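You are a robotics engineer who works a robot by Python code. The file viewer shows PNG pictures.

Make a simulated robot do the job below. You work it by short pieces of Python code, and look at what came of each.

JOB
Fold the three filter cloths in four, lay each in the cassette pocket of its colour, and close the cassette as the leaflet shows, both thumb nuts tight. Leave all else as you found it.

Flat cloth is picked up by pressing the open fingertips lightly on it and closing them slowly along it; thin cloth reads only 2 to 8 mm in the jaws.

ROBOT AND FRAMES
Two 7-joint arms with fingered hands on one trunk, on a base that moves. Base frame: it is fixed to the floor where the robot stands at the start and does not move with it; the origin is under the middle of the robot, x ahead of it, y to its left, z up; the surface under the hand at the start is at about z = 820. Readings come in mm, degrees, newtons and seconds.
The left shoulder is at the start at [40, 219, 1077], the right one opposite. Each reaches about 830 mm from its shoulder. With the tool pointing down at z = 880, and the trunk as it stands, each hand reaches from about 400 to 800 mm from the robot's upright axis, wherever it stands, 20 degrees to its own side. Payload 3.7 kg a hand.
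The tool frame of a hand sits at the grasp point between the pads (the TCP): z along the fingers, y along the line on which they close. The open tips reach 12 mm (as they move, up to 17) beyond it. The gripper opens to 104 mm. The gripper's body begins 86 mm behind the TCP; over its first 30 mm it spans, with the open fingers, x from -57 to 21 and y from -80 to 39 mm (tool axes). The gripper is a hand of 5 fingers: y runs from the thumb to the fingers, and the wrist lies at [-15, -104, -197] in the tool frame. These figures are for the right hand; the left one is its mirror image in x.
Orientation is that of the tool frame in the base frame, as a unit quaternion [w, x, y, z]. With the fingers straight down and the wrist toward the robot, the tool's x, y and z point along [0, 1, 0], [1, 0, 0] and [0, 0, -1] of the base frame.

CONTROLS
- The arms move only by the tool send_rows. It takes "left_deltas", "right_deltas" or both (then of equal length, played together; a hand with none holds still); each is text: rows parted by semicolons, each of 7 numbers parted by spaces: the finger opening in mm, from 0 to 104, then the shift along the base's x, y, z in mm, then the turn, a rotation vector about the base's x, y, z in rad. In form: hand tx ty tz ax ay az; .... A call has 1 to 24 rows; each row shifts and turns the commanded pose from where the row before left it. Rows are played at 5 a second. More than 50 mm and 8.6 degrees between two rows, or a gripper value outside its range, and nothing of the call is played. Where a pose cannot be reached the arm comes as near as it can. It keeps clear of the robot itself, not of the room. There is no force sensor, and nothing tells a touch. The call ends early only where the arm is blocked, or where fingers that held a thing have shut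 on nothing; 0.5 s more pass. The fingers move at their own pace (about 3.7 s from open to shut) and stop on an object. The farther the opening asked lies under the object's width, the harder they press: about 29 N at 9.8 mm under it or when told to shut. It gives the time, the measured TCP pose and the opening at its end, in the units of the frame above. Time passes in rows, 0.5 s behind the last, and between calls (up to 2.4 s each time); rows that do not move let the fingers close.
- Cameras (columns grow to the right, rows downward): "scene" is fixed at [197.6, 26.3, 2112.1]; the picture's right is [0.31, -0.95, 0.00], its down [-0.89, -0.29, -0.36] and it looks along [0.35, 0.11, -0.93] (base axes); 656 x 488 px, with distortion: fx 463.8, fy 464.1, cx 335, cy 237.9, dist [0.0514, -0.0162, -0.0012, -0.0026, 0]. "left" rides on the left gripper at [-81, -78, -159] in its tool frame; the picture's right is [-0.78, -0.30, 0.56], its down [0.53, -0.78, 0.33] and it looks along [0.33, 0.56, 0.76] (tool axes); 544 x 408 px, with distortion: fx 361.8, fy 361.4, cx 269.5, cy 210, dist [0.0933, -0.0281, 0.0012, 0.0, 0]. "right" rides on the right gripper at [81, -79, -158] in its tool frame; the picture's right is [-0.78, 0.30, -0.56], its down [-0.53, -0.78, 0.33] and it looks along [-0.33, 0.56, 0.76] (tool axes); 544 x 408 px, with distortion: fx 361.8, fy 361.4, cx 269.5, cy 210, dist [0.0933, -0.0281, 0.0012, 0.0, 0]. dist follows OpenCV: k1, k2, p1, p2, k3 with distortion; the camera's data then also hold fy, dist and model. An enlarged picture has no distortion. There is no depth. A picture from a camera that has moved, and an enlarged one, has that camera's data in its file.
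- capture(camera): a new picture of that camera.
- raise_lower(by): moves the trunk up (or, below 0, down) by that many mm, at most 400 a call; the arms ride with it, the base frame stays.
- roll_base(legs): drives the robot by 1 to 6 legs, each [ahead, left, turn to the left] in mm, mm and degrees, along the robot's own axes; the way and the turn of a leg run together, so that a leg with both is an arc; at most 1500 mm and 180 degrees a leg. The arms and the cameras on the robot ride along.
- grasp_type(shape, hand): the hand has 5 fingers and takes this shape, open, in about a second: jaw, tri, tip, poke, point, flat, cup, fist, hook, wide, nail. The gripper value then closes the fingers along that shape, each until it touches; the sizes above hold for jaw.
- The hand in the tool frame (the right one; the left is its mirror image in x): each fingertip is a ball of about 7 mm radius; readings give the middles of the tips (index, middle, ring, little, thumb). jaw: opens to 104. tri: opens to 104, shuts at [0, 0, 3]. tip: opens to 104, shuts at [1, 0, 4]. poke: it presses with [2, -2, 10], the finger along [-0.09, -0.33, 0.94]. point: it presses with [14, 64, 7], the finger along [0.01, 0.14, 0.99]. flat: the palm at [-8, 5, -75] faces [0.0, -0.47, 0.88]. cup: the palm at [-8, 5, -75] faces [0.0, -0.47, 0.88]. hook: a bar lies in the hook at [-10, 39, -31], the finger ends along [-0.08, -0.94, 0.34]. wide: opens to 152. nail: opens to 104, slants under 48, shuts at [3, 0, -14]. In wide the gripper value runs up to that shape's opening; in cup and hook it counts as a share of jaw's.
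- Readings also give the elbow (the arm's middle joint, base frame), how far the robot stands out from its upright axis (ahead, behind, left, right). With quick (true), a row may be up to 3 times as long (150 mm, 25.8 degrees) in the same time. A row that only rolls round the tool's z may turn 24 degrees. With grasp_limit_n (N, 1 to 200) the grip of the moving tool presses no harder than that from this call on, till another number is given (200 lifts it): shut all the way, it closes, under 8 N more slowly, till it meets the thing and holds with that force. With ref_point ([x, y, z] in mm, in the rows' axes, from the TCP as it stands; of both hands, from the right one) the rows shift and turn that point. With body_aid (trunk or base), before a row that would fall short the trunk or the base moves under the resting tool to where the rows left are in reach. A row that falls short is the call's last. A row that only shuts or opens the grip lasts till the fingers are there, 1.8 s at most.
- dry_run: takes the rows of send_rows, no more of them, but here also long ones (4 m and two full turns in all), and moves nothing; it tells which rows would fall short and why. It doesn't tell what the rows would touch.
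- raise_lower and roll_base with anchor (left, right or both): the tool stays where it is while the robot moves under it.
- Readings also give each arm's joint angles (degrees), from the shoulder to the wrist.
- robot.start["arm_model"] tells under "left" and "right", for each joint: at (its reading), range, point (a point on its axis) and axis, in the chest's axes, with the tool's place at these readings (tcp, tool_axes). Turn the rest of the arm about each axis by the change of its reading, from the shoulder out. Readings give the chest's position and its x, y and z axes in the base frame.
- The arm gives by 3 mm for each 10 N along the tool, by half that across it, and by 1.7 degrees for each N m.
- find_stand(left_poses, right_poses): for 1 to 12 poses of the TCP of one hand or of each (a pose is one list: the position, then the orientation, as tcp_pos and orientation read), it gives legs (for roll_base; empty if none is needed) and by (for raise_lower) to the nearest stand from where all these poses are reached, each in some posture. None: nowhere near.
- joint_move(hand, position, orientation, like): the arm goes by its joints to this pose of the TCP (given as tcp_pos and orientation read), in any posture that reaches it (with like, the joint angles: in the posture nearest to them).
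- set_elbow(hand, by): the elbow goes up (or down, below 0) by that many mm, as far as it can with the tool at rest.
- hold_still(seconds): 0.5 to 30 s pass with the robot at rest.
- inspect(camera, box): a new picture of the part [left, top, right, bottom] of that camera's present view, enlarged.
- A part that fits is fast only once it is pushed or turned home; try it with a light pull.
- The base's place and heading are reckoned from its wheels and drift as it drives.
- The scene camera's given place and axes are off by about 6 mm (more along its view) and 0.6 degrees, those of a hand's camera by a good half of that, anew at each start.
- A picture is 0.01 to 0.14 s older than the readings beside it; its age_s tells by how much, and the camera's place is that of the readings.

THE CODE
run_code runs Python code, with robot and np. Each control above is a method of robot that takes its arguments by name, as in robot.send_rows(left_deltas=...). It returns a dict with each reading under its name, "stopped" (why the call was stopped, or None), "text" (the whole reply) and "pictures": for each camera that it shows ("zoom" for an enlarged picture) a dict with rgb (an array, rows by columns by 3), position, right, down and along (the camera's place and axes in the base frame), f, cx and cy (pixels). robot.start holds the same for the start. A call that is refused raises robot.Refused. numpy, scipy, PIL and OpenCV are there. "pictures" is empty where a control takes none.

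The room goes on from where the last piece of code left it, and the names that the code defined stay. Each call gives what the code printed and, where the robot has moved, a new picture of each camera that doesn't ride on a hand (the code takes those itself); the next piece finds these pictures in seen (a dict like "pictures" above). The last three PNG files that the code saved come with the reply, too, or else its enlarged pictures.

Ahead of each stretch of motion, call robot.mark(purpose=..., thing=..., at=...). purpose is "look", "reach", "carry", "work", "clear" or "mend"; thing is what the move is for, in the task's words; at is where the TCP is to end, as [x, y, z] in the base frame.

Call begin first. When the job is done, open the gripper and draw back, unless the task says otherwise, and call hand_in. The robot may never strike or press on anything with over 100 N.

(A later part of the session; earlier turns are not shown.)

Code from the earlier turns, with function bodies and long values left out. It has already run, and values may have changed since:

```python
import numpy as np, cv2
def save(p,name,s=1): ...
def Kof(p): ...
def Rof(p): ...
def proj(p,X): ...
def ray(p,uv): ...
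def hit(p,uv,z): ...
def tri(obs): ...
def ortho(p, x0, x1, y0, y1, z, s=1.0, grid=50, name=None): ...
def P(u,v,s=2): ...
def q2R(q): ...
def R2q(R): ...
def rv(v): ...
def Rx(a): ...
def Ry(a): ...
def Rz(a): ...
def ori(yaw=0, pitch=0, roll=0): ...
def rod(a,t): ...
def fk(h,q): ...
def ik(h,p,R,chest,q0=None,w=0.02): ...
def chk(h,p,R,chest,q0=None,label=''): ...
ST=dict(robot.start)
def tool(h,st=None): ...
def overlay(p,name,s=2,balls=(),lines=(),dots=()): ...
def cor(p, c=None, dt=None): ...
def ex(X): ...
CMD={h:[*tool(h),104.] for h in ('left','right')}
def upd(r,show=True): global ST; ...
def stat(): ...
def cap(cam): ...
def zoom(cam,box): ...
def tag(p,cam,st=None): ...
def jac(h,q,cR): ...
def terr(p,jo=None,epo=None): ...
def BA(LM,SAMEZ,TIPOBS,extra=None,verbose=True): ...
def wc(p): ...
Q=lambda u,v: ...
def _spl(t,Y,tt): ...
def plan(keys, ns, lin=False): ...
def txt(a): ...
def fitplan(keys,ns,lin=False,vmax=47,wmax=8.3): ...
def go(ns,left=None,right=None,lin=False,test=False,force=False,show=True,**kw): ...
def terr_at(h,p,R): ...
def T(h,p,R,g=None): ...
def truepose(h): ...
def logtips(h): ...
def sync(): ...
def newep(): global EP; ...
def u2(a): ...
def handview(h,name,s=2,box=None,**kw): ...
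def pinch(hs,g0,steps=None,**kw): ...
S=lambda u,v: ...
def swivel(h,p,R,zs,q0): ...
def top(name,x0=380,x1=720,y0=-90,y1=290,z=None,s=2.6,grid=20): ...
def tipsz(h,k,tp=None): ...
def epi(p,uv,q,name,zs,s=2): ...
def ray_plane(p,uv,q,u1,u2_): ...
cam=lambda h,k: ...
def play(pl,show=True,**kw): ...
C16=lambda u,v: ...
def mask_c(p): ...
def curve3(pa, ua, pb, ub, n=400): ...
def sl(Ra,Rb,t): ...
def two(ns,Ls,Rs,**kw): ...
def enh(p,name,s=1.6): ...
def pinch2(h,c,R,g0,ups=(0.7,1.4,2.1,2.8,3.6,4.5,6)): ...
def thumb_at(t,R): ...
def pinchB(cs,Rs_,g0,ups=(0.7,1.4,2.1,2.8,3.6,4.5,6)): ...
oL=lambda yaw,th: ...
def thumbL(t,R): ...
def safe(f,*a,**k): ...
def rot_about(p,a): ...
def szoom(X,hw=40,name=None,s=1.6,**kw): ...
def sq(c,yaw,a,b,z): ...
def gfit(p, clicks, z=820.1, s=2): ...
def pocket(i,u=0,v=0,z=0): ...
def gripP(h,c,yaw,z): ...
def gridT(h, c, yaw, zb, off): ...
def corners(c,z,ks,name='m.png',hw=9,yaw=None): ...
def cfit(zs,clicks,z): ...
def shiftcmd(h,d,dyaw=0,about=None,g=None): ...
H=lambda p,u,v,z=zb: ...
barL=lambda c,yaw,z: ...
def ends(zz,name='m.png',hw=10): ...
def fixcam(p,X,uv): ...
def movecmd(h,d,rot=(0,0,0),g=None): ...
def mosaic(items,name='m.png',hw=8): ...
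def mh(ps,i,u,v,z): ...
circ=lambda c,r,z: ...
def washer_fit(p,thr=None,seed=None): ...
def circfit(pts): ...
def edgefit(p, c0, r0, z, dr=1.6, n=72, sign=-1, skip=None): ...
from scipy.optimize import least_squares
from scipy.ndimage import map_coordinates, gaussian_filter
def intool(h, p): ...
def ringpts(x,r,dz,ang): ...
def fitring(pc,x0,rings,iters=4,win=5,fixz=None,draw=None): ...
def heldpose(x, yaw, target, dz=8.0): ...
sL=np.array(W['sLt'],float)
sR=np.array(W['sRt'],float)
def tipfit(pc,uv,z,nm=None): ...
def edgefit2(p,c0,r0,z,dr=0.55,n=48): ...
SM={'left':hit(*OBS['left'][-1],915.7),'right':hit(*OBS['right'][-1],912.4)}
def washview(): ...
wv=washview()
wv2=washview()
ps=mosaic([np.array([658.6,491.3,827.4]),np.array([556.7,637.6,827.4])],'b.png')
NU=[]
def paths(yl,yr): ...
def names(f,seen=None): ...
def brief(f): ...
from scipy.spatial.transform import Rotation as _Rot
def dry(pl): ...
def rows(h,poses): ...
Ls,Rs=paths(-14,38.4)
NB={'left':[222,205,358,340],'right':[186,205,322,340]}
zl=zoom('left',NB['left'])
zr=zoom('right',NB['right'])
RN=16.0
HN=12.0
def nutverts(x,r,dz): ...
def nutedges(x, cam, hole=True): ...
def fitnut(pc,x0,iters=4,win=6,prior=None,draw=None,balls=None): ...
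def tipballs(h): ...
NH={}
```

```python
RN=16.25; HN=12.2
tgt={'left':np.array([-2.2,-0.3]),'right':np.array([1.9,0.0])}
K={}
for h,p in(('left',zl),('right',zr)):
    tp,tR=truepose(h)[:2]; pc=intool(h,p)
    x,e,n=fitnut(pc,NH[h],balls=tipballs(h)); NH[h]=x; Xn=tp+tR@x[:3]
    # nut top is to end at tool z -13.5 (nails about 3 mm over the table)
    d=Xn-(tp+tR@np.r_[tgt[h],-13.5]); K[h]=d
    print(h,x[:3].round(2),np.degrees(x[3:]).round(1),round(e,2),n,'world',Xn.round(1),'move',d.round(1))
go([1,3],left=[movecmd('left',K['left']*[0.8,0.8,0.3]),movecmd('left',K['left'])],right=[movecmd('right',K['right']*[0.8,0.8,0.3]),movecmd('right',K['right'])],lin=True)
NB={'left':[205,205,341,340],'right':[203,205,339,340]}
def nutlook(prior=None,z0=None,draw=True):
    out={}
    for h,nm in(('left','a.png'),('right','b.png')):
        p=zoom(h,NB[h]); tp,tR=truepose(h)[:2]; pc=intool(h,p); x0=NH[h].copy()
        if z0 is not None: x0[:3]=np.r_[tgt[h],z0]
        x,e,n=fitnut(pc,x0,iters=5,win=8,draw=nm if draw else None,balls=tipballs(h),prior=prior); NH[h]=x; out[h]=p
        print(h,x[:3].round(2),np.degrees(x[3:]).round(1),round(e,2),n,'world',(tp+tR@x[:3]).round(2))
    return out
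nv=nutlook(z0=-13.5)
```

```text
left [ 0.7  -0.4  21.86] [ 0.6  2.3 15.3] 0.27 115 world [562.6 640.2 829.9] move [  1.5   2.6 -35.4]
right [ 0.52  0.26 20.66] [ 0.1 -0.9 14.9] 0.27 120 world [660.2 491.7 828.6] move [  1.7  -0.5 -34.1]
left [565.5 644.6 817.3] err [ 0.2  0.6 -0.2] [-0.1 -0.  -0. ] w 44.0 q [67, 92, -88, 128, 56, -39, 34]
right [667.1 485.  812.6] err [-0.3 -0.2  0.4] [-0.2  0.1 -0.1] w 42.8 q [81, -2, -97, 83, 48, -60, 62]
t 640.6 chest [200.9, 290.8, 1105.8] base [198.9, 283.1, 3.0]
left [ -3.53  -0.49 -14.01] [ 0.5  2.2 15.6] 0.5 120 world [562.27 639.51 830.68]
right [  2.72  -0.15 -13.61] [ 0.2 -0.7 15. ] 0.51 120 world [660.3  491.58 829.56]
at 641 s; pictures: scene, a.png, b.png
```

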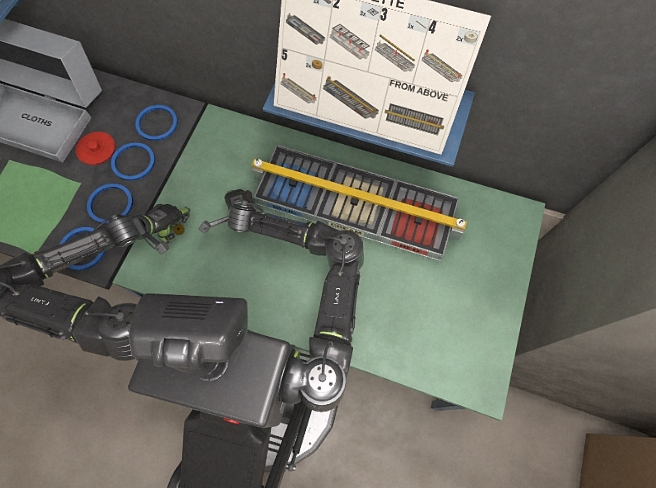

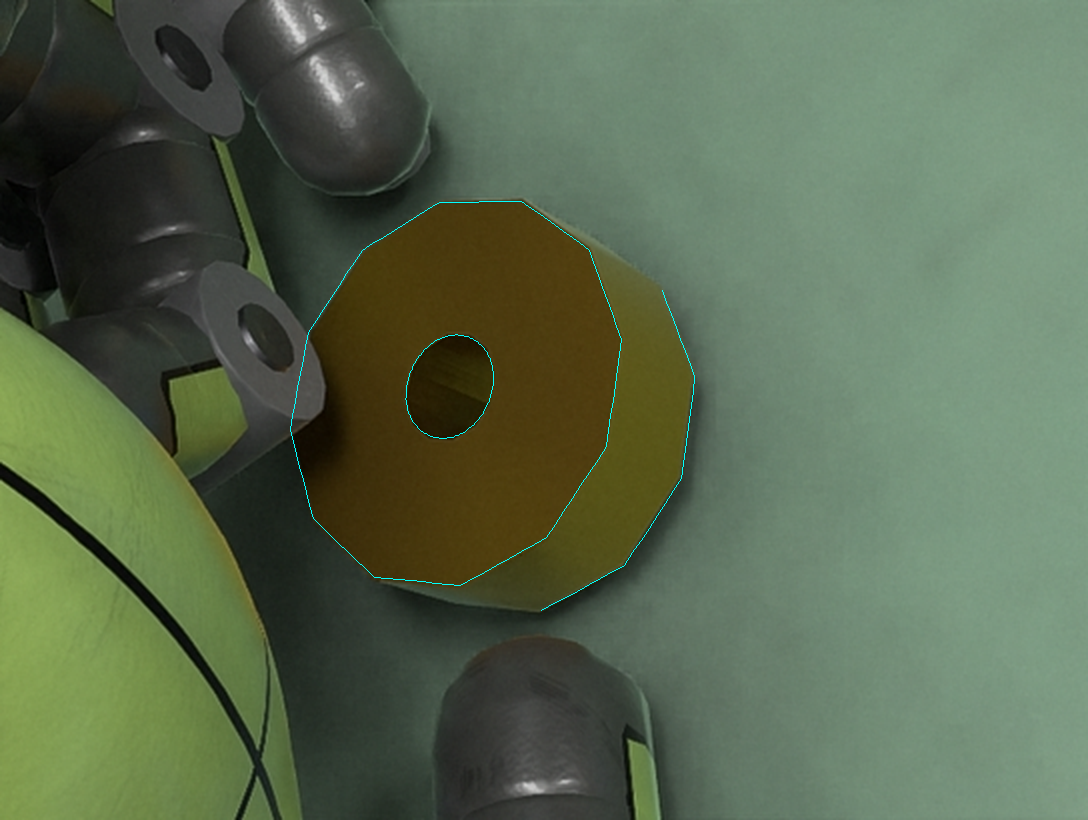

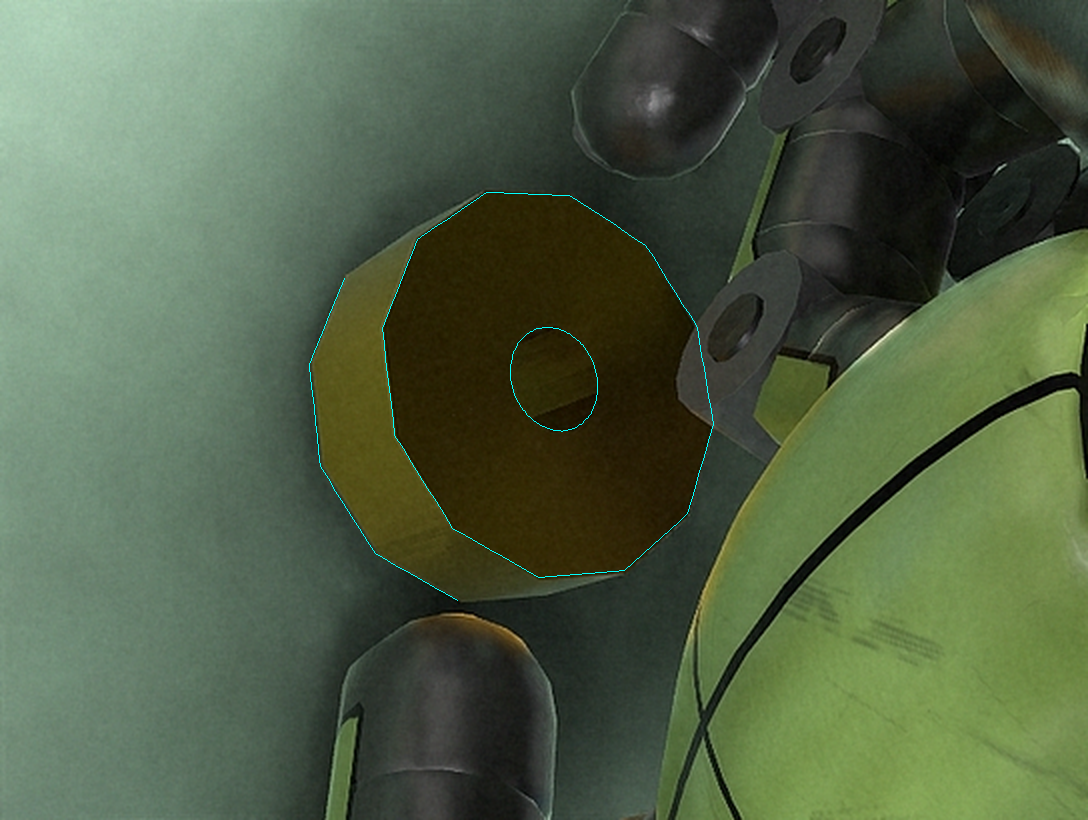

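```python
kk={}
for h in('left','right'):
    tp,tR=truepose(h)[:2]; d=tR@(NH[h][:3]-np.r_[tgt[h],-16.6]); kk[h]=d; print(h,d.round(1))
kl=movecmd('left',kk['left']); kr=movecmd('right',kk['right'])
play({'left':[kl,kl,(kl[0],kl[1],0),(kl[0],kl[1],0)],'right':[kr,kr,(kr[0],kr[1],0),(kr[0],kr[1],0)]},grasp_limit_n=7)
logtips('left'); logtips('right')
nv=nutlook(z0=-16.3)
```

```text
left [-0.4 -1.3 -2.6]
right [-0.6  0.6 -3. ]
left [564.5 642.9 815. ] err [-0.4  0.2  0.1] [-0.1 -0.  -0. ] w 23.9 q [67, 91, -88, 128, 54, -38, 35]
right [666.3 486.1 809. ] err [-0.5  0.3 -0.2] [-0.2  0.1  0. ] w 26.4 q [79, -2, -96, 82, 47, -61, 61]
t 643.1 chest [200.5, 290.8, 1106.1] base [198.9, 283.1, 3.0]
left nail 23.9 [[-2.5, 19.2, -13.6], [8.3, -4.5, -55.0], [25.4, -6.7, -62.2], [36.4, -7.7, -68.5], [-2.1, -20.8, -15.5]]
right nail 26.4 [[2.7, 19.4, -13.6], [-8.7, -3.5, -54.2], [-25.6, -6.6, -61.1], [-36.4, -7.0, -66.5], [2.1, -21.7, -15.5]]
left [ -1.5    1.53 -16.17] [ 2.1  2.6 16.3] 0.5 84 world [563.65 639.3  830.6 ]
right [  2.48   1.5  -17.11] [ 1.1 -1.1 16.5] 0.49 89 world [660.95 493.48 829.58]
at 643 s; pictures: scene, a.png, b.png
```

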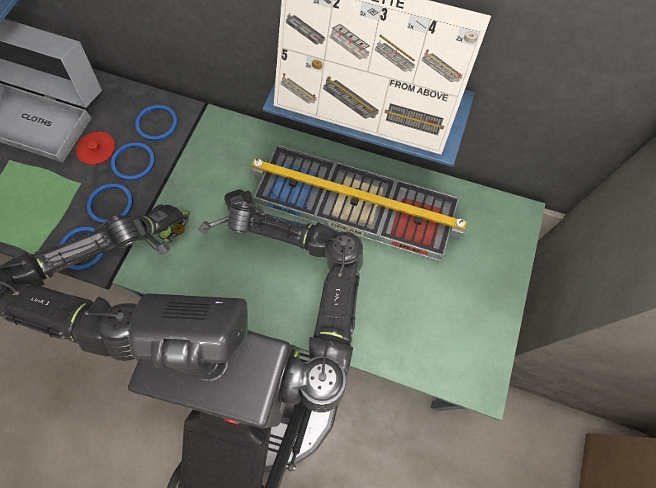

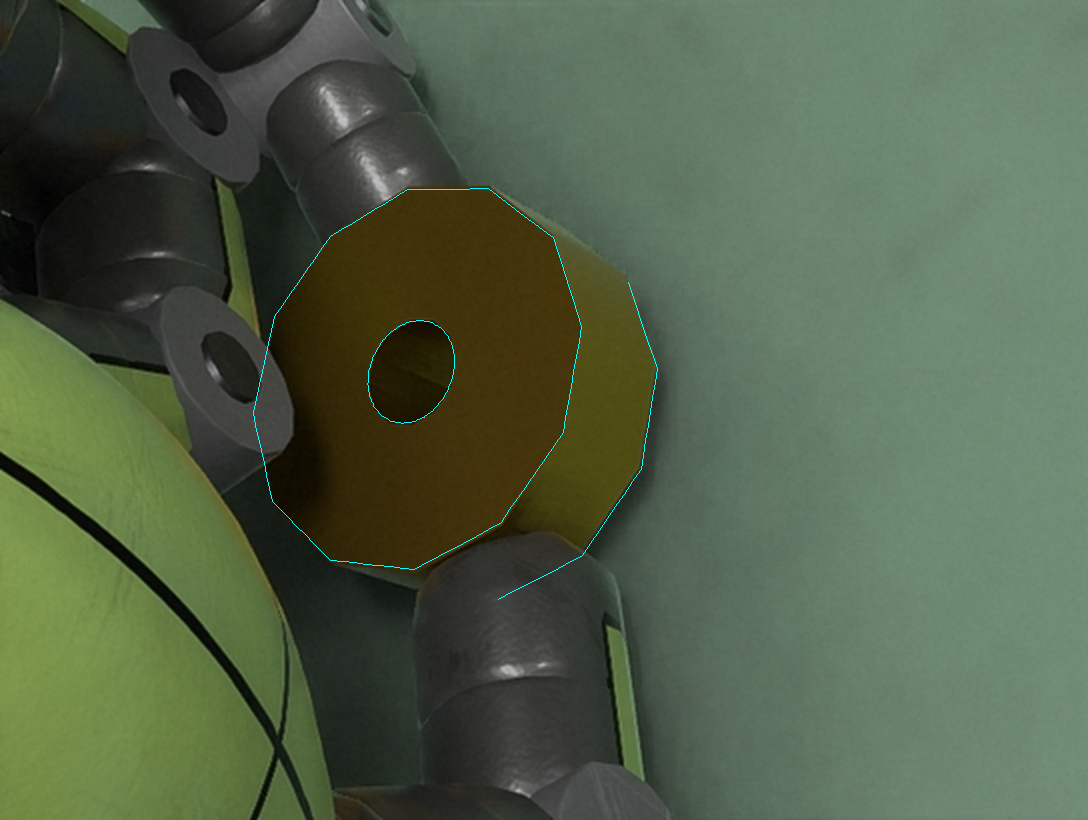

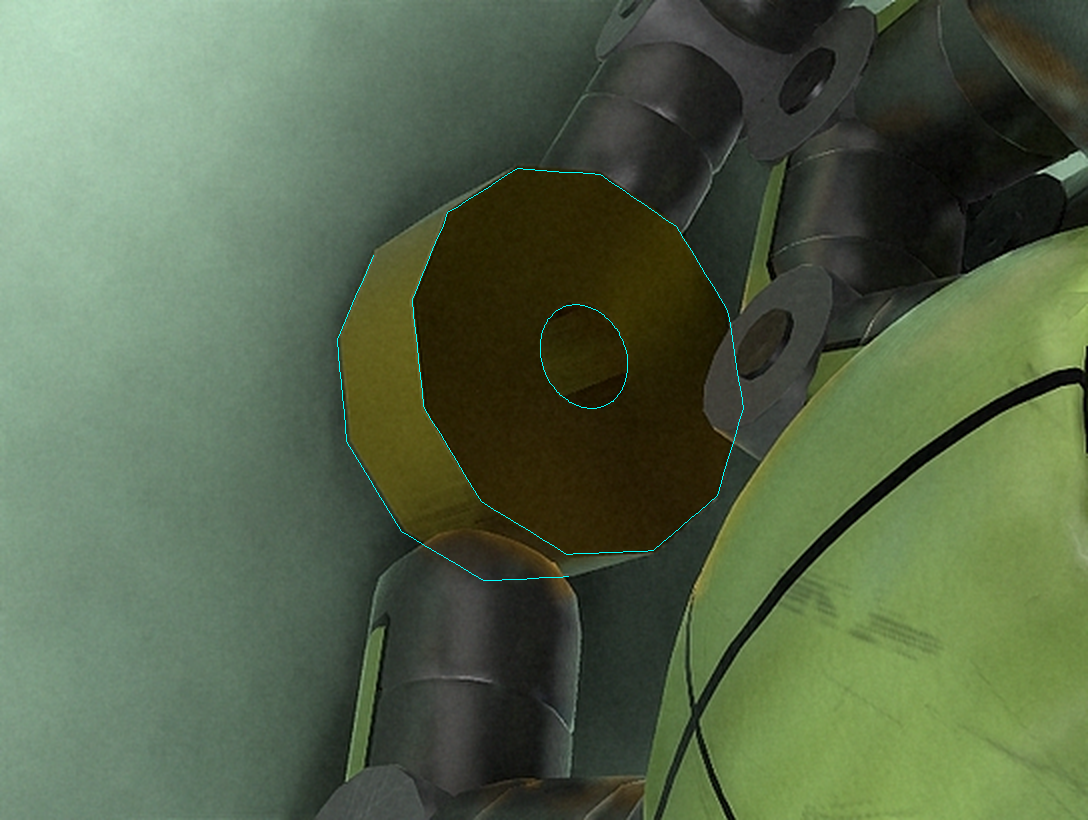

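```python
robot.mark(purpose='carry',thing='thumb nuts',at=[661,491,840])
safe(lambda: go([3],left=[movecmd('left',(0,0,24))],right=[movecmd('right',(0,0,24))],lin=True))
logtips('left'); logtips('right')
NB={'left':[190,212,326,314],'right':[218,212,354,314]}
nv=nutlook()
print(nv['left']['rgb'].shape,{k:nv['left'][k] for k in nv['left'] if k not in('rgb',)})
```

```text
left [565.  643.  838.6] err [ 0.1  0.3 -0.3] [-0.  0. -0.] w 23.9 q [69, 93, -86, 129, 60, -42, 32]
right [665.8 486.2 832.4] err [-1.   0.4 -0.8] [-0.2  0.1  0. ] w 25.4 q [78, -1, -91, 84, 47, -66, 58]
t 644.2 chest [200.8, 290.9, 1106.0] base [198.9, 283.1, 3.0]
left nail 23.9 [[-2.5, 19.2, -13.6], [8.1, -1.9, -59.2], [25.6, -4.0, -65.6], [36.4, -6.0, -70.9], [-2.1, -20.8, -15.5]]
right nail 25.4 [[2.7, 19.4, -13.6], [-9.1, -2.1, -55.7], [-24.9, -5.2, -63.1], [-37.1, -6.7, -67.8], [2.1, -21.7, -15.5]]
left [ -1.84   1.5  -15.64] [ 2.   3.  16.3] 0.51 85 world [564.11 639.08 853.67]
right [  2.35   1.35 -16.62] [ 0.4 -1.7 15.6] 0.5 84 world [660.51 493.19 852.6 ]
(410, 544, 3) {'position': array([464. , 583.5, 994.7]), 'right': array([-0.4585, -0.683 , -0.5686]), 'down': array([-0.6163,  0.7053, -0.3503]), 'along': array([ 0.6404,  0.1898, -0.7442]), 'f': 1452.5, 'cx': 317.7, 'cy': -6.5, 'age_s': 0.047, 'cam': 'left', 'tp': array([565. , 643. , 838.6]), 'tR': array([[ 0.24013269,  0.97036855,  0.02685469],
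       [ 0.9707289 , -0.24017073, -0.00184784],
       [ 0.00465663,  0.02651235, -0.99963764]]), 'tips': array([[ -2.5,  19.2, -13.6],
       [  8.1,  -1.9, -59.2],
       [ 25.6,  -4. , -65.6],
       [ 36.4,  -6. , -70.9],
       [ -2.1, -20.8, -15.5]]), 'q': array([ 68.8,  92.6, -85.5, 129.3,  59.9, -41.7,  31.7]), 'ep': 13, 'chest': array([ 200.8,  290.9, 1106. ]), 'cR': array([[ 0.9985, -0.0539,  0.0012],
       [ 0.0539,  0.9985,  0.0025],
       [-0.0014, -0.0024,  1.    ]]), 'J': array([[ 4.63493212e+00, -2.24366531e+00,  4.65713706e+00,
        -3.05444610e+00, -1.72274605e+00,  2.22653406e+00,
         5.03714539e-02],
       [ 2.54593871e-01,  7.15095452e+00,  3.54229895e-01,
        -7.14320132e+00, -2.28865617e+00, -2.64360407e+00,
        -6.48629219e-01],
       [ 5.99186269e+00,  7.14392555e-01,  6.06948548e+00,
         1.00966821e+00, -4.46874935e-01,  1.73219273e+00,
         1.59590738e-01],
       [ 5.38978821e-02,  3.60973321e-01,  9.60780081e-02,
        -2.87020492e-01, -7.98354233e-01, -6.01911803e-01,
        -6.07443193e-01],
       [-9.98502807e-01,  2.01708465e-02, -9.95207251e-01,
        -1.26436182e-02,  5.55668450e-01, -7.25515370e-01,
         1.44992271e-01],
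       [ 6.99998988e-04,  9.32331037e-01, -1.56761726e-02,
        -9.57821460e-01,  2.31967169e-01, -3.33527771e-01,
         7.81044280e-01]])}
at 644 s; pictures: scene, a.png, b.png
```

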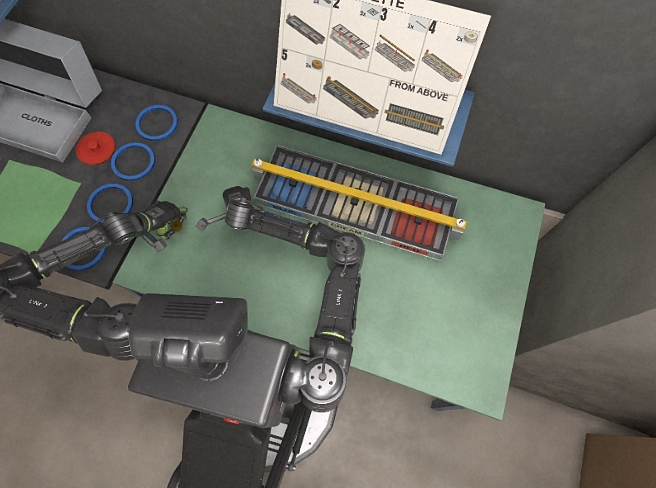

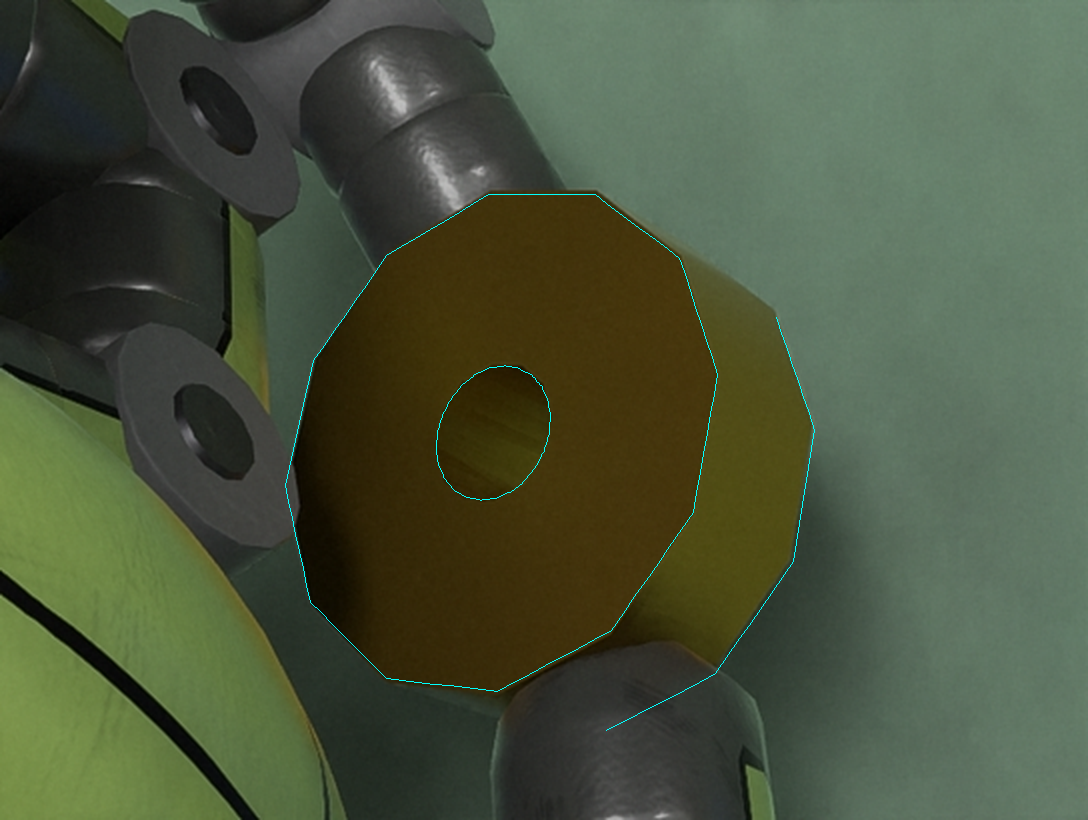

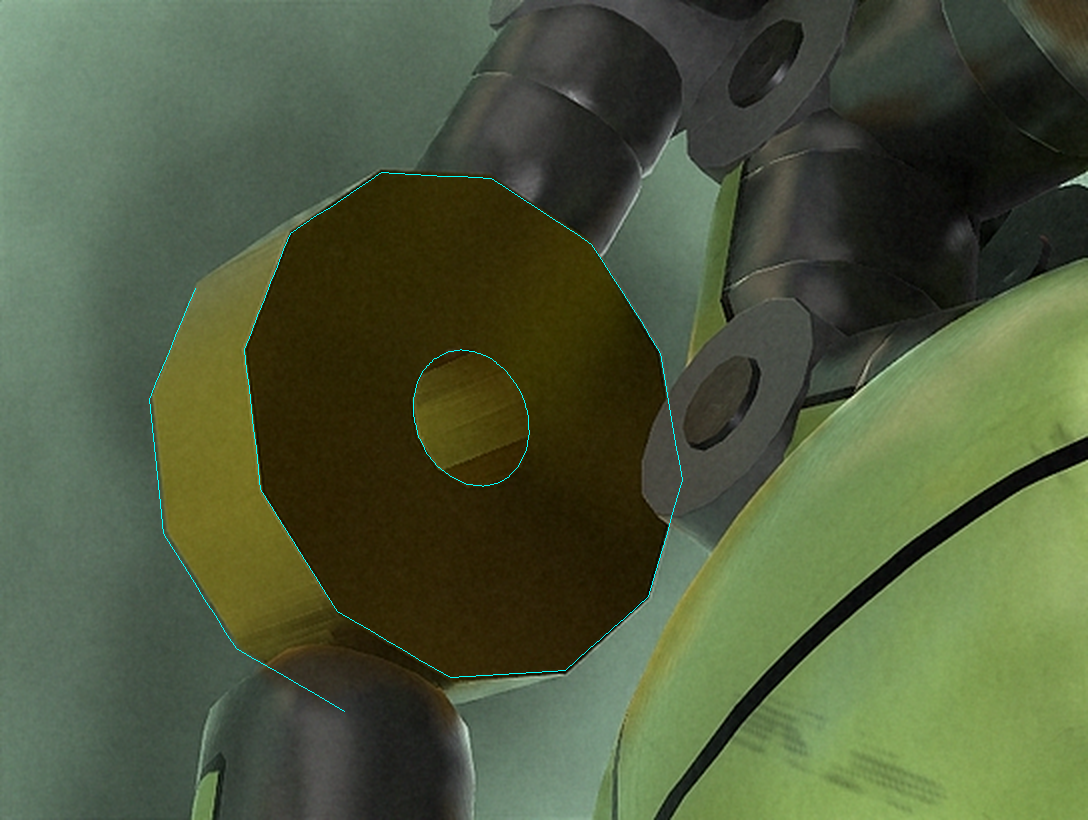

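```python
for HN in(11,11.5,12,12.5,13,13.5,14):
    o=[]
    for h in('left','right'):
        pc=intool(h,nv[h]); x,e,n=fitnut(pc,NH[h],iters=4,win=5,balls=tipballs(h))
        o.append((x[:3].round(1).tolist(),np.degrees(x[3:]).round(1).tolist(),round(e,2),n))
    print(HN,o)
HN=12.2
```

```text
11 [([-3.0, 0.3, -17.7], [2.3, 1.4, 16.9], np.float64(0.23), 89), ([3.4, 0.2, -18.6], [0.7, 0.1, 14.9], np.float64(0.22), 84)]
11.5 [([-2.5, 0.9, -16.8], [2.1, 2.1, 16.3], np.float64(0.26), 88), ([3.0, 0.7, -17.8], [0.6, -0.7, 15.2], np.float64(0.25), 85)]
12 [([-2.0, 1.4, -15.9], [1.9, 2.7, 16.1], np.float64(0.57), 88), ([2.6, 1.1, -17.0], [0.4, -1.3, 15.4], np.float64(0.49), 84)]
12.5 [([-2.0, 1.2, -16.0], [2.2, 2.7, 16.0], np.float64(0.42), 70), ([2.4, 1.2, -16.8], [0.6, -1.7, 15.8], np.float64(0.5), 71)]
13 [([-2.9, 0.5, -17.4], [2.3, 1.7, 16.6], np.float64(0.11), 66), ([1.9, 1.6, -15.9], [0.3, -2.0, 15.2], np.float64(0.43), 62)]
13.5 [([-2.9, 0.5, -17.4], [2.3, 1.7, 16.7], np.float64(0.21), 66), ([3.3, 0.4, -18.3], [0.7, -0.2, 15.1], np.float64(0.08), 62)]
14 [([-2.9, 0.5, -17.4], [2.2, 1.6, 16.7], np.float64(0.11), 66), ([3.3, 0.4, -18.3], [0.6, -0.3, 15.1], np.float64(0.04), 60)]
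at 644 s; pictures: none, as the robot has not moved
```

```python
def downcam(pc):
    # world -> frame with z down (x, -y, -z), so that the ring models apply
    F=np.diag([1,-1,-1.]); q=dict(pc)
    for k in('position','right','down','along'): q[k]=F@np.array(pc[k],float)
    return q
F3=np.diag([1,-1,-1.])
def edgeres(pc,x,dz,E):
    g=gaussian_filter((pc['rgb'].astype(float)/255)**2.2,(1,1,0)); out=[]
    V=nutverts(x,RN,dz)
    for k in E:
        A,B=V[k],V[(k+1)%12]; m=(A+B)/2; nrm=m-(x[:3]+[0,0,dz]); nrm/=np.linalg.norm(nrm); s=np.linspace(-1.5,1.5,61)
        X=np.array([[A+(B-A)*t+nrm*si for si in s] for t in np.linspace(.2,.8,9)]); uv=np.array(proj(pc,X.reshape(-1,3))).reshape(9,61,2)
        v=np.array([map_coordinates(g[:,:,c],[uv[...,1],uv[...,0]],order=1).mean(0) for c in range(3)])
        a,b=v[:,:8].mean(1),v[:,-8:].mean(1); t=((v.T-a)@(b-a))/((b-a)@(b-a)); out.append(1.5-3*t.mean()*61/60+0.025)
    return np.array(out)
RN=16.0; HN=11.0
for i in(0,1):
    pc=downcam(wc(ps[i])); c=F3@np.r_[NU[i][0][:2],826.6]
    x=np.r_[c,0,0,np.radians(-(NU[i][1]-15))]
    x,e,n=fitnut(pc,x,prior=[(2,c[2],0.001),(3,0,1e-5),(4,0,1e-5)],draw='a.png' if i==0 else None)
    er=edgeres(pc,x,0,range(12)); print(i,x[:3].round(2),round(e,2),er.round(2),'across flats',(2*RN*np.cos(np.pi/12)+er[:6]+er[6:]).round(2))
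    E=[k for r,dz,k in nutedges(x,pc) if dz>0]; print('bottom',E,edgeres(pc,x,HN,E).round(2))
ps3=mosaic([sL-[0,0,15.5],sR-[0,0,15.5]],'b.png')
def ringres(pc,c,r,z,angs):
    g=gaussian_filter((pc['rgb'].astype(float)/255)**2.2,(1,1,0)); s=np.linspace(-1.5,1.5,61); P_=[]
    for a in np.radians(angs):
        X=np.array([[[c[0]+(r+si)*np.cos(a+da),c[1]+(r+si)*np.sin(a+da),z] for si in s] for da in(-.04,0,.04)]); uv=np.array(proj(pc,X.reshape(-1,3))).reshape(3,61,2)
        v=np.array([map_coordinates(g[:,:,k],[uv[...,1],uv[...,0]],order=1).mean(0) for k in range(3)])
        a0,b0=v[:,:8].mean(1),v[:,-8:].mean(1); t=((v.T-a0)@(b0-a0))/((b0-a0)@(b0-a0)); rr=r+1.5-3*t.mean()*61/60+0.025
        P_.append([c[0]+rr*np.cos(a),c[1]+rr*np.sin(a)])
    return np.array(P_)
for i,s_ in enumerate((sL,sR)):
    pc=wc(ps3[i]); c,r,n=edgefit(pc,s_,12,898,dr=2.2)
    pts=ringres(pc,c,r,898,np.arange(0,360,10))
    for it in range(3):
        cc,rr=circfit(pts); e=np.abs(np.linalg.norm(pts-cc,axis=1)-rr); pts=pts[e<max(0.08,2.5*np.median(e))]
    print('washer',c.round(2),round(r,2),cc.round(2),round(rr,2),len(pts))
```

```text
0 [ 658.95 -491.68 -826.6 ] 0.48 [0.29 0.21 0.18 0.03 0.08 0.08 0.2  0.35 0.25 0.3  0.39 0.34] across flats [31.41 31.46 31.33 31.24 31.38 31.33]
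bottom [2, 3, 4, 5, 6] [0.52 0.47 0.44 0.54 0.37]
1 [ 556.95 -637.97 -826.6 ] 0.5 [0.28 0.17 0.16 0.08 0.08 0.16 0.19 0.3  0.25 0.26 0.33 0.31] across flats [31.38 31.38 31.32 31.25 31.32 31.38]
bottom [2, 3, 4, 5, 6] [0.58 0.47 0.48 0.58 0.25]
washer [807.53 468.86] 12.03 [807.51 468.79] 12.03 26
washer [ 800.54 -155.41] 12.02 [ 800.52 -155.41] 12.02 33
at 644 s; pictures: a.png, b.png
```

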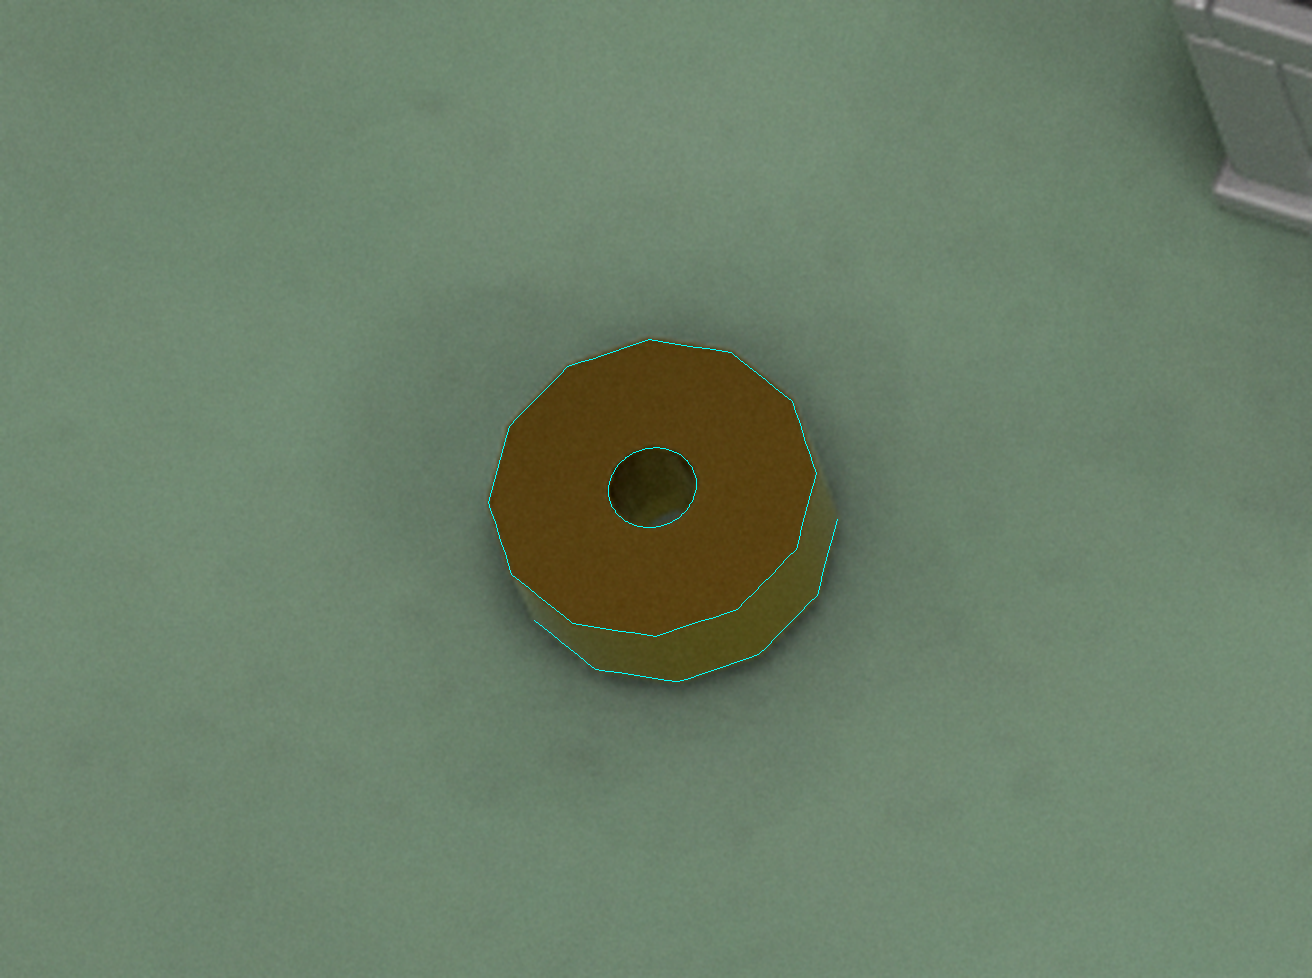

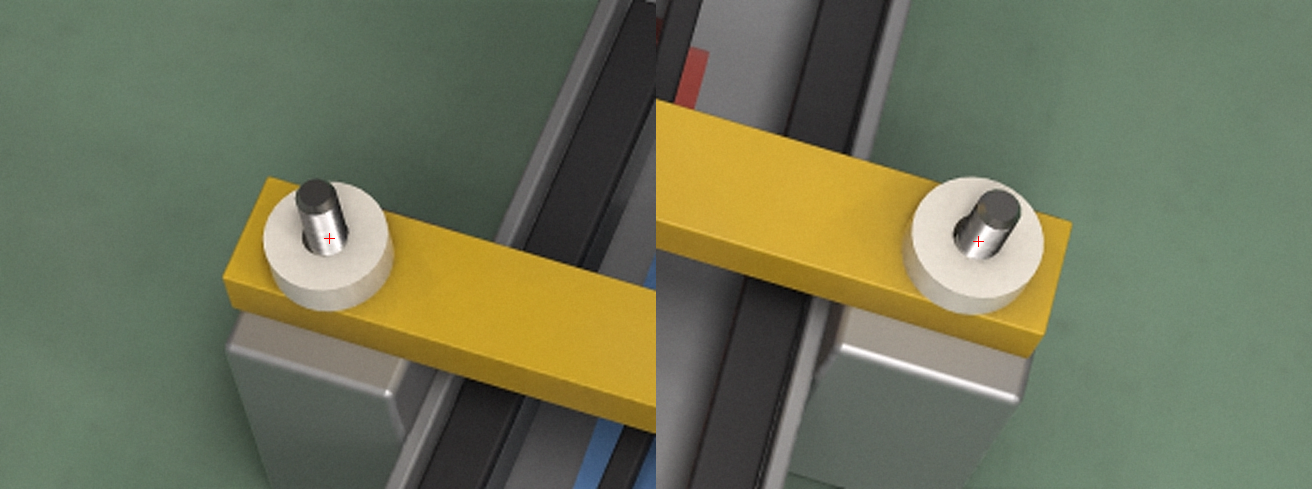

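```python
RN=16.47; HN=11.35
for h in('left','right'):
    pc=intool(h,nv[h]); x0=NH[h].copy(); x,e,n=fitnut(pc,x0,iters=5,win=5,balls=tipballs(h)); NH[h]=x
    print(h,x[:3].round(2),np.degrees(x[3:]).round(1),round(e,2),n)
YW={'left':40,'right':46}
pAl,RAl=heldpose(NH['left'],YW['left'],SM['left']+[0,0,64],HN); pAr,RAr=heldpose(NH['right'],YW['right'],SM['right']+[0,0,64],HN)
tl,Rl=truepose('left')[:2]; tr_,Rr_=truepose('right')[:2]
Ls=[(tl+[10,-4,50],Rl,0),(np.array([640,595,935.]),ori(5,1.5,0),0),(np.array([760,505,972.]),ori(32,2,0),0),(pAl,RAl,0)]
Rs=[(tr_+[0,-15,60],Rr_,0),(np.array([665,260,945.]),Rr_,0),(np.array([720,-70,968.]),ori(42,1,0),0),(pAr,RAr,0)]
robot.mark(purpose='carry',thing='thumb nuts',at=[float(v) for v in pAr])
two([3,7,9,5],Ls,Rs)
zlA=zoom('left',[215,212,375,332]); zrA=zoom('right',[169,212,329,332])
for h,p,nm in(('left',zlA,'a.png'),('right',zrA,'b.png')):
    s_=SM[h]; overlay(wc(p),nm,s=2,lines=[circ(s_[:2],3,s_[2])]); logtips(h)
```

```text
left [ -1.76   1.63 -15.47] [ 2.3  1.7 16.7] 0.12 88
right [  2.23   1.49 -16.36] [ 0.7 -0.3 15. ] 0.04 86
left [809.8 469.1 975.9] err [-0.8 -1.5 -0.4] [-0.1 -0.1  0.1] w 23.6 q [90, 23, -78, 80, 48, -100, 87]
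right [ 801.7 -164.5  968.1] err [-0.7 -1.7 -0.1] [-0.1  0.1 -0.2] w 24.5 q [89, 55, -70, 42, 106, -82, -56]
t 649.6 chest [202.5, 286.4, 1105.7] base [198.9, 283.1, 3.0]
left nail 23.6 [[-1.8, 19.0, -13.4], [8.1, -1.9, -59.2], [25.6, -4.0, -65.6], [36.4, -6.0, -70.9], [-2.1, -20.8, -15.5]]
right nail 24.5 [[1.8, 19.3, -13.5], [-8.6, -2.2, -59.5], [-25.1, -3.9, -64.7], [-36.6, -6.3, -71.0], [0.3, -21.8, -15.3]]
at 650 s; pictures: scene, a.png, b.png
```

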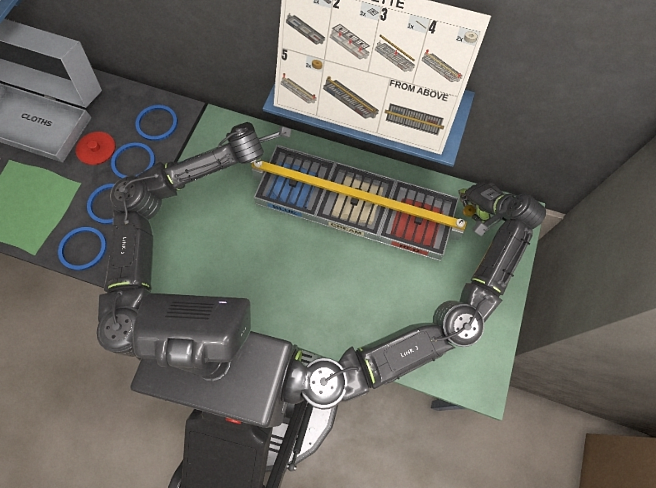

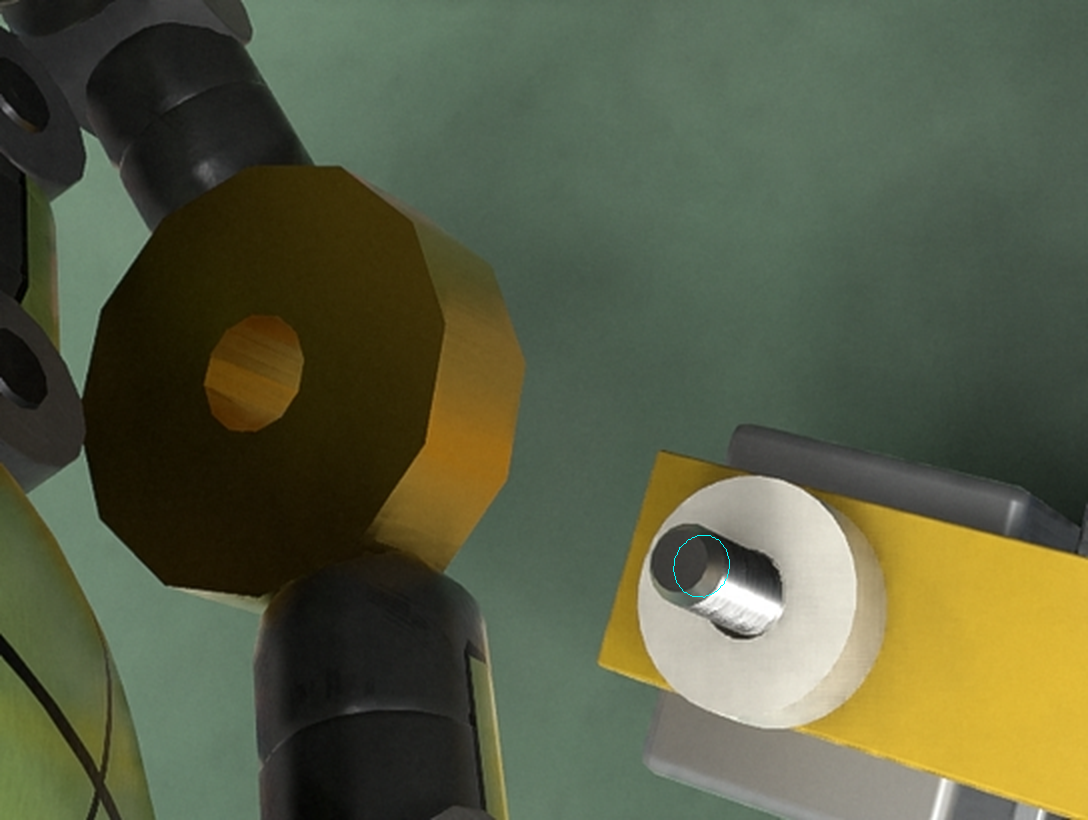

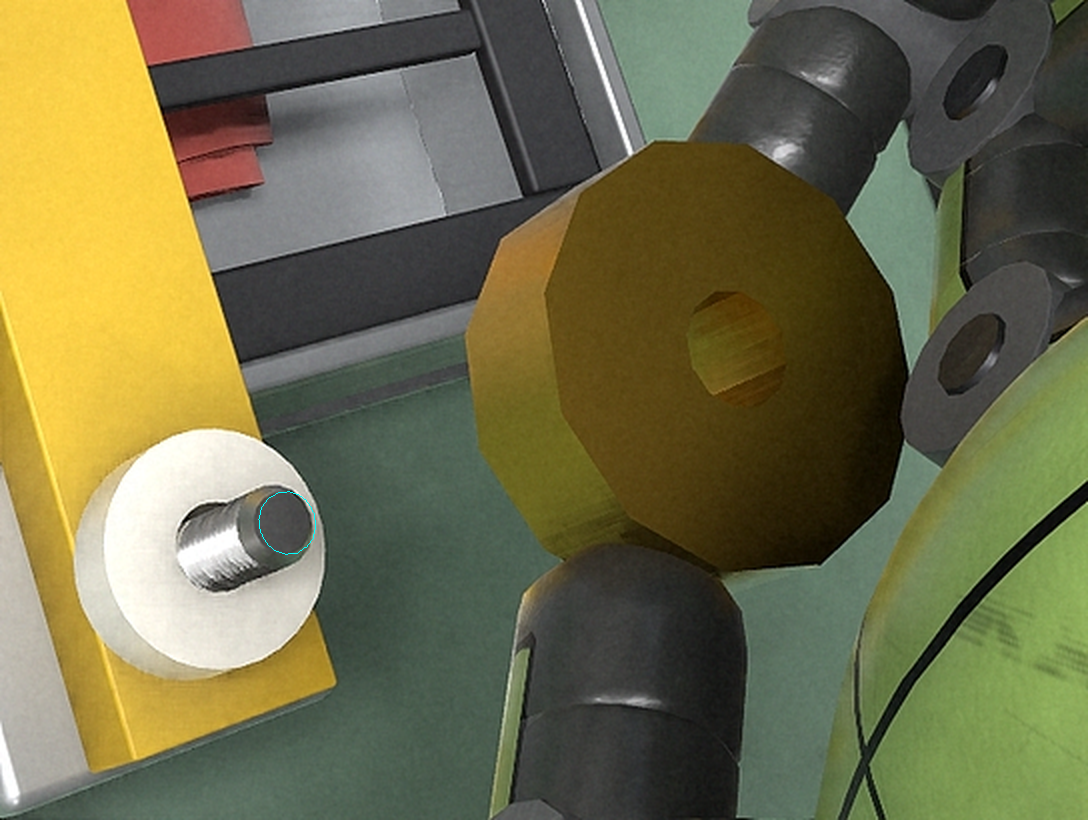

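```python
def washerw(pc,s_,zs=None):
    # washer top: model height at which its radius reads 12.2
    z=s_[2]-15.5; c=s_
    for it in range(3):
        c,r,n=edgefit2(pc,c,12.2,z,dr=2.6 if it==0 else 0.6,n=72)
        P0=np.array(pc['position']); X=P0+(np.r_[c,z]-P0)*12.2/r; c=X[:2]; z=X[2]
    return X,n
OBS={'left':[],'right':[]}
for h,p,uv,nm in(('left',zlA,(679/2,559/2),'a.png'),('right',zrA,(286/2,523/2),'b.png')):
    pc=wc(p); s0=hit(pc,uv,SM[h][2]); Xw,n=washerw(pc,s0); u,r,n2=tipfit(pc,uv,SM[h][2]); OBS[h].append((pc,u))
    print(h,'washer',Xw.round(2),n,'tip',hit(pc,u,SM[h][2]).round(2),round(r,2),'tip by washer z',hit(pc,u,Xw[2]+15.5).round(2))
    overlay(pc,nm,s=2,lines=[circ(Xw[:2],12.2,Xw[2]),circ(hit(pc,u,SM[h][2])[:2],2.97,SM[h][2])])
    x,e,n=fitnut(intool(h,p),NH[h],iters=5,win=6,balls=tipballs(h)); NH[h]=x
    print('  nut',x[:3].round(2),np.degrees(x[3:]).round(1),round(e,2),n)
for h in('left','right'):
    pc=wc(wv2[h]); print(h,'earlier view',washerw(pc,SM[h]))
```

```text
left washer [810.03 471.63 899.25] 65 tip [810.21 470.94 915.7 ] 3.07 tip by washer z [810.29 471.45 914.75]
  nut [ -0.74   1.93 -15.76] [ 1.2  1.6 16.7] 0.04 88
right washer [ 804.05 -154.67  892.66] 71 tip [ 801.88 -155.11  912.4 ] 3.06 tip by washer z [ 804.06 -154.97  908.16]
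  nut [  2.43   2.46 -16.25] [ 1.9 -0.6 14.2] 0.23 96
left earlier view (array([811.34372736, 468.38703011, 898.02379844]), 57)
right earlier view (array([ 804.18334133, -154.88778451,  894.57781107]), 57)
at 650 s; pictures: a.png, b.png
```

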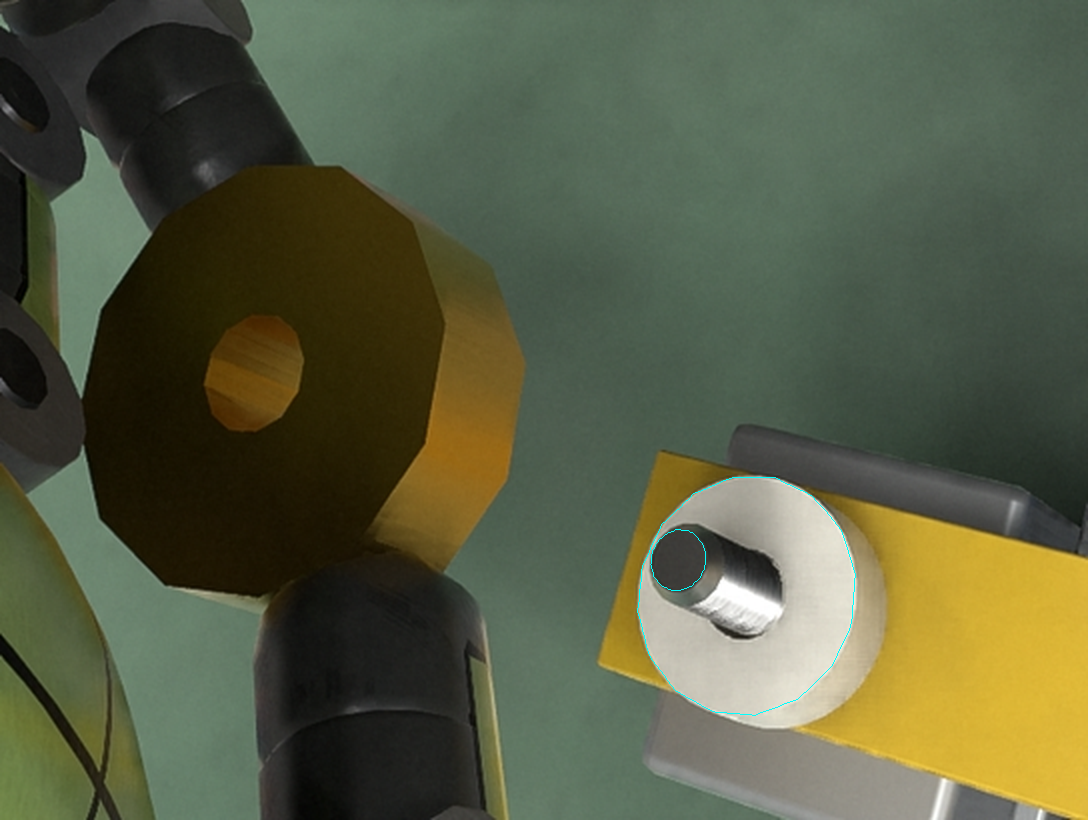

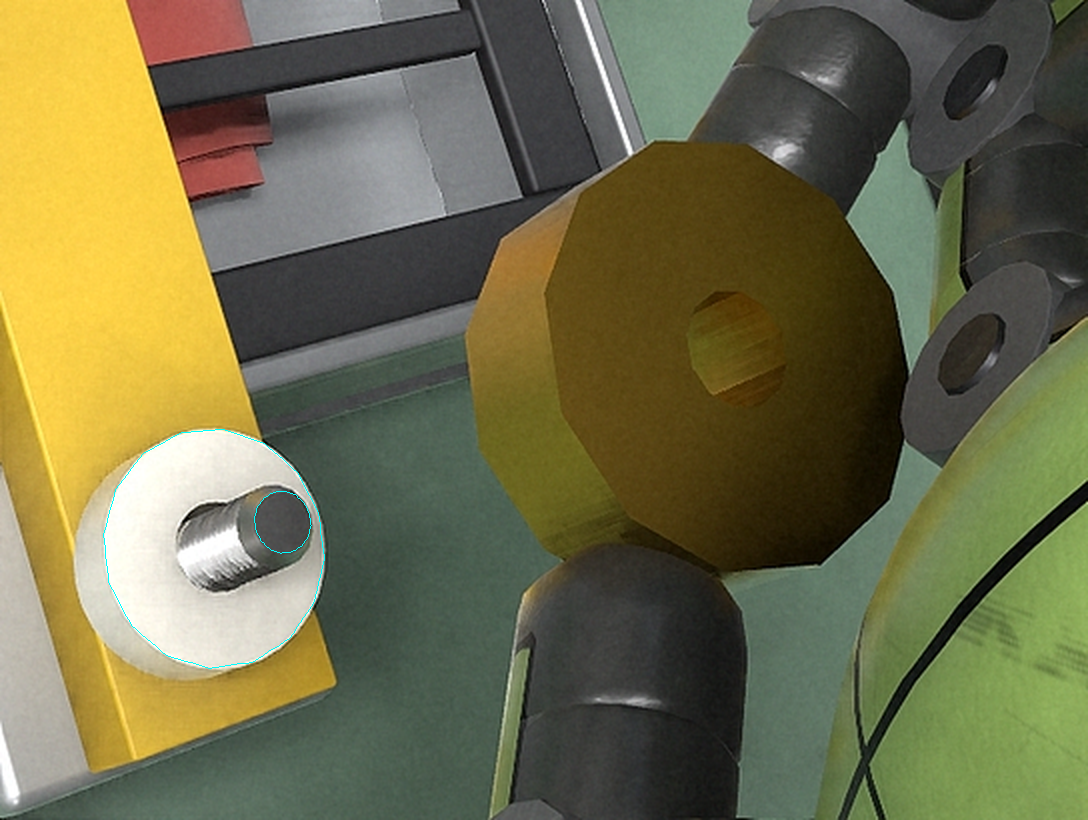

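```python
def cam_in_tool(p):
    pc=dict(wc(p)); return pc
def free_ring(pc,c,r,win=5,arc=(0,360)):
    pd=downcam(pc); x0=np.r_[F3@np.array(c,float),0,0]
    x,e,n=fitring(pd,x0,[(r,0,arc[0],arc[1])],iters=5,win=win)
    return (F3@x[:3]).round(2),np.degrees(x[3:]).round(1),round(e,2),n
for h,nm in(('left','a.png'),('right','b.png')):
    for lab,p,dz in(('held',wv[h],13.8 if h=='left' else 12.8),('on bar',wv2[h],17)):
        pc=wc(p); s_=SM[h]
        uv,r,n=tipfit(pc,np.array(proj(pc,s_[None]))[0],s_[2])
        print(h,lab,'tip',hit(pc,uv,s_[2]).round(2),round(r,3),'| washer free',free_ring(pc,s_-[0,0,dz],12.2,win=12),'| level',washerw(pc,s_-[0,0,dz-15.5])[0].round(2))
        if lab=='on bar': OBS.setdefault(h+'0',[]).append((pc,uv))
    save(wv[h],nm,2)
```

```text
left held tip [809.96 467.95 915.7 ] 2.997 | washer free (array([810.8 , 468.62, 901.63]), array([-0.1, -0.6]), np.float64(0.21), 45) | level [811.24 468.6  901.15]
left on bar tip [810.12 467.88 915.7 ] 3.002 | washer free (array([811.62, 468.38, 897.72]), array([0.4, 0.5]), np.float64(0.22), 65) | level [811.33 468.39 898.04]
right held tip [ 802.45 -155.02  912.4 ] 2.989 | washer free (array([ 803.39, -154.84,  898.79]), array([0.2, 0.8]), np.float64(0.37), 51) | level [ 803.06 -154.84  899.14]
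right on bar tip [ 802.27 -155.14  912.4 ] 2.984 | washer free (array([ 804.03, -154.87,  894.77]), array([-0.3, -0.2]), np.float64(0.24), 64) | level [ 804.14 -154.88  894.63]
at 650 s; pictures: a.png, b.png
```

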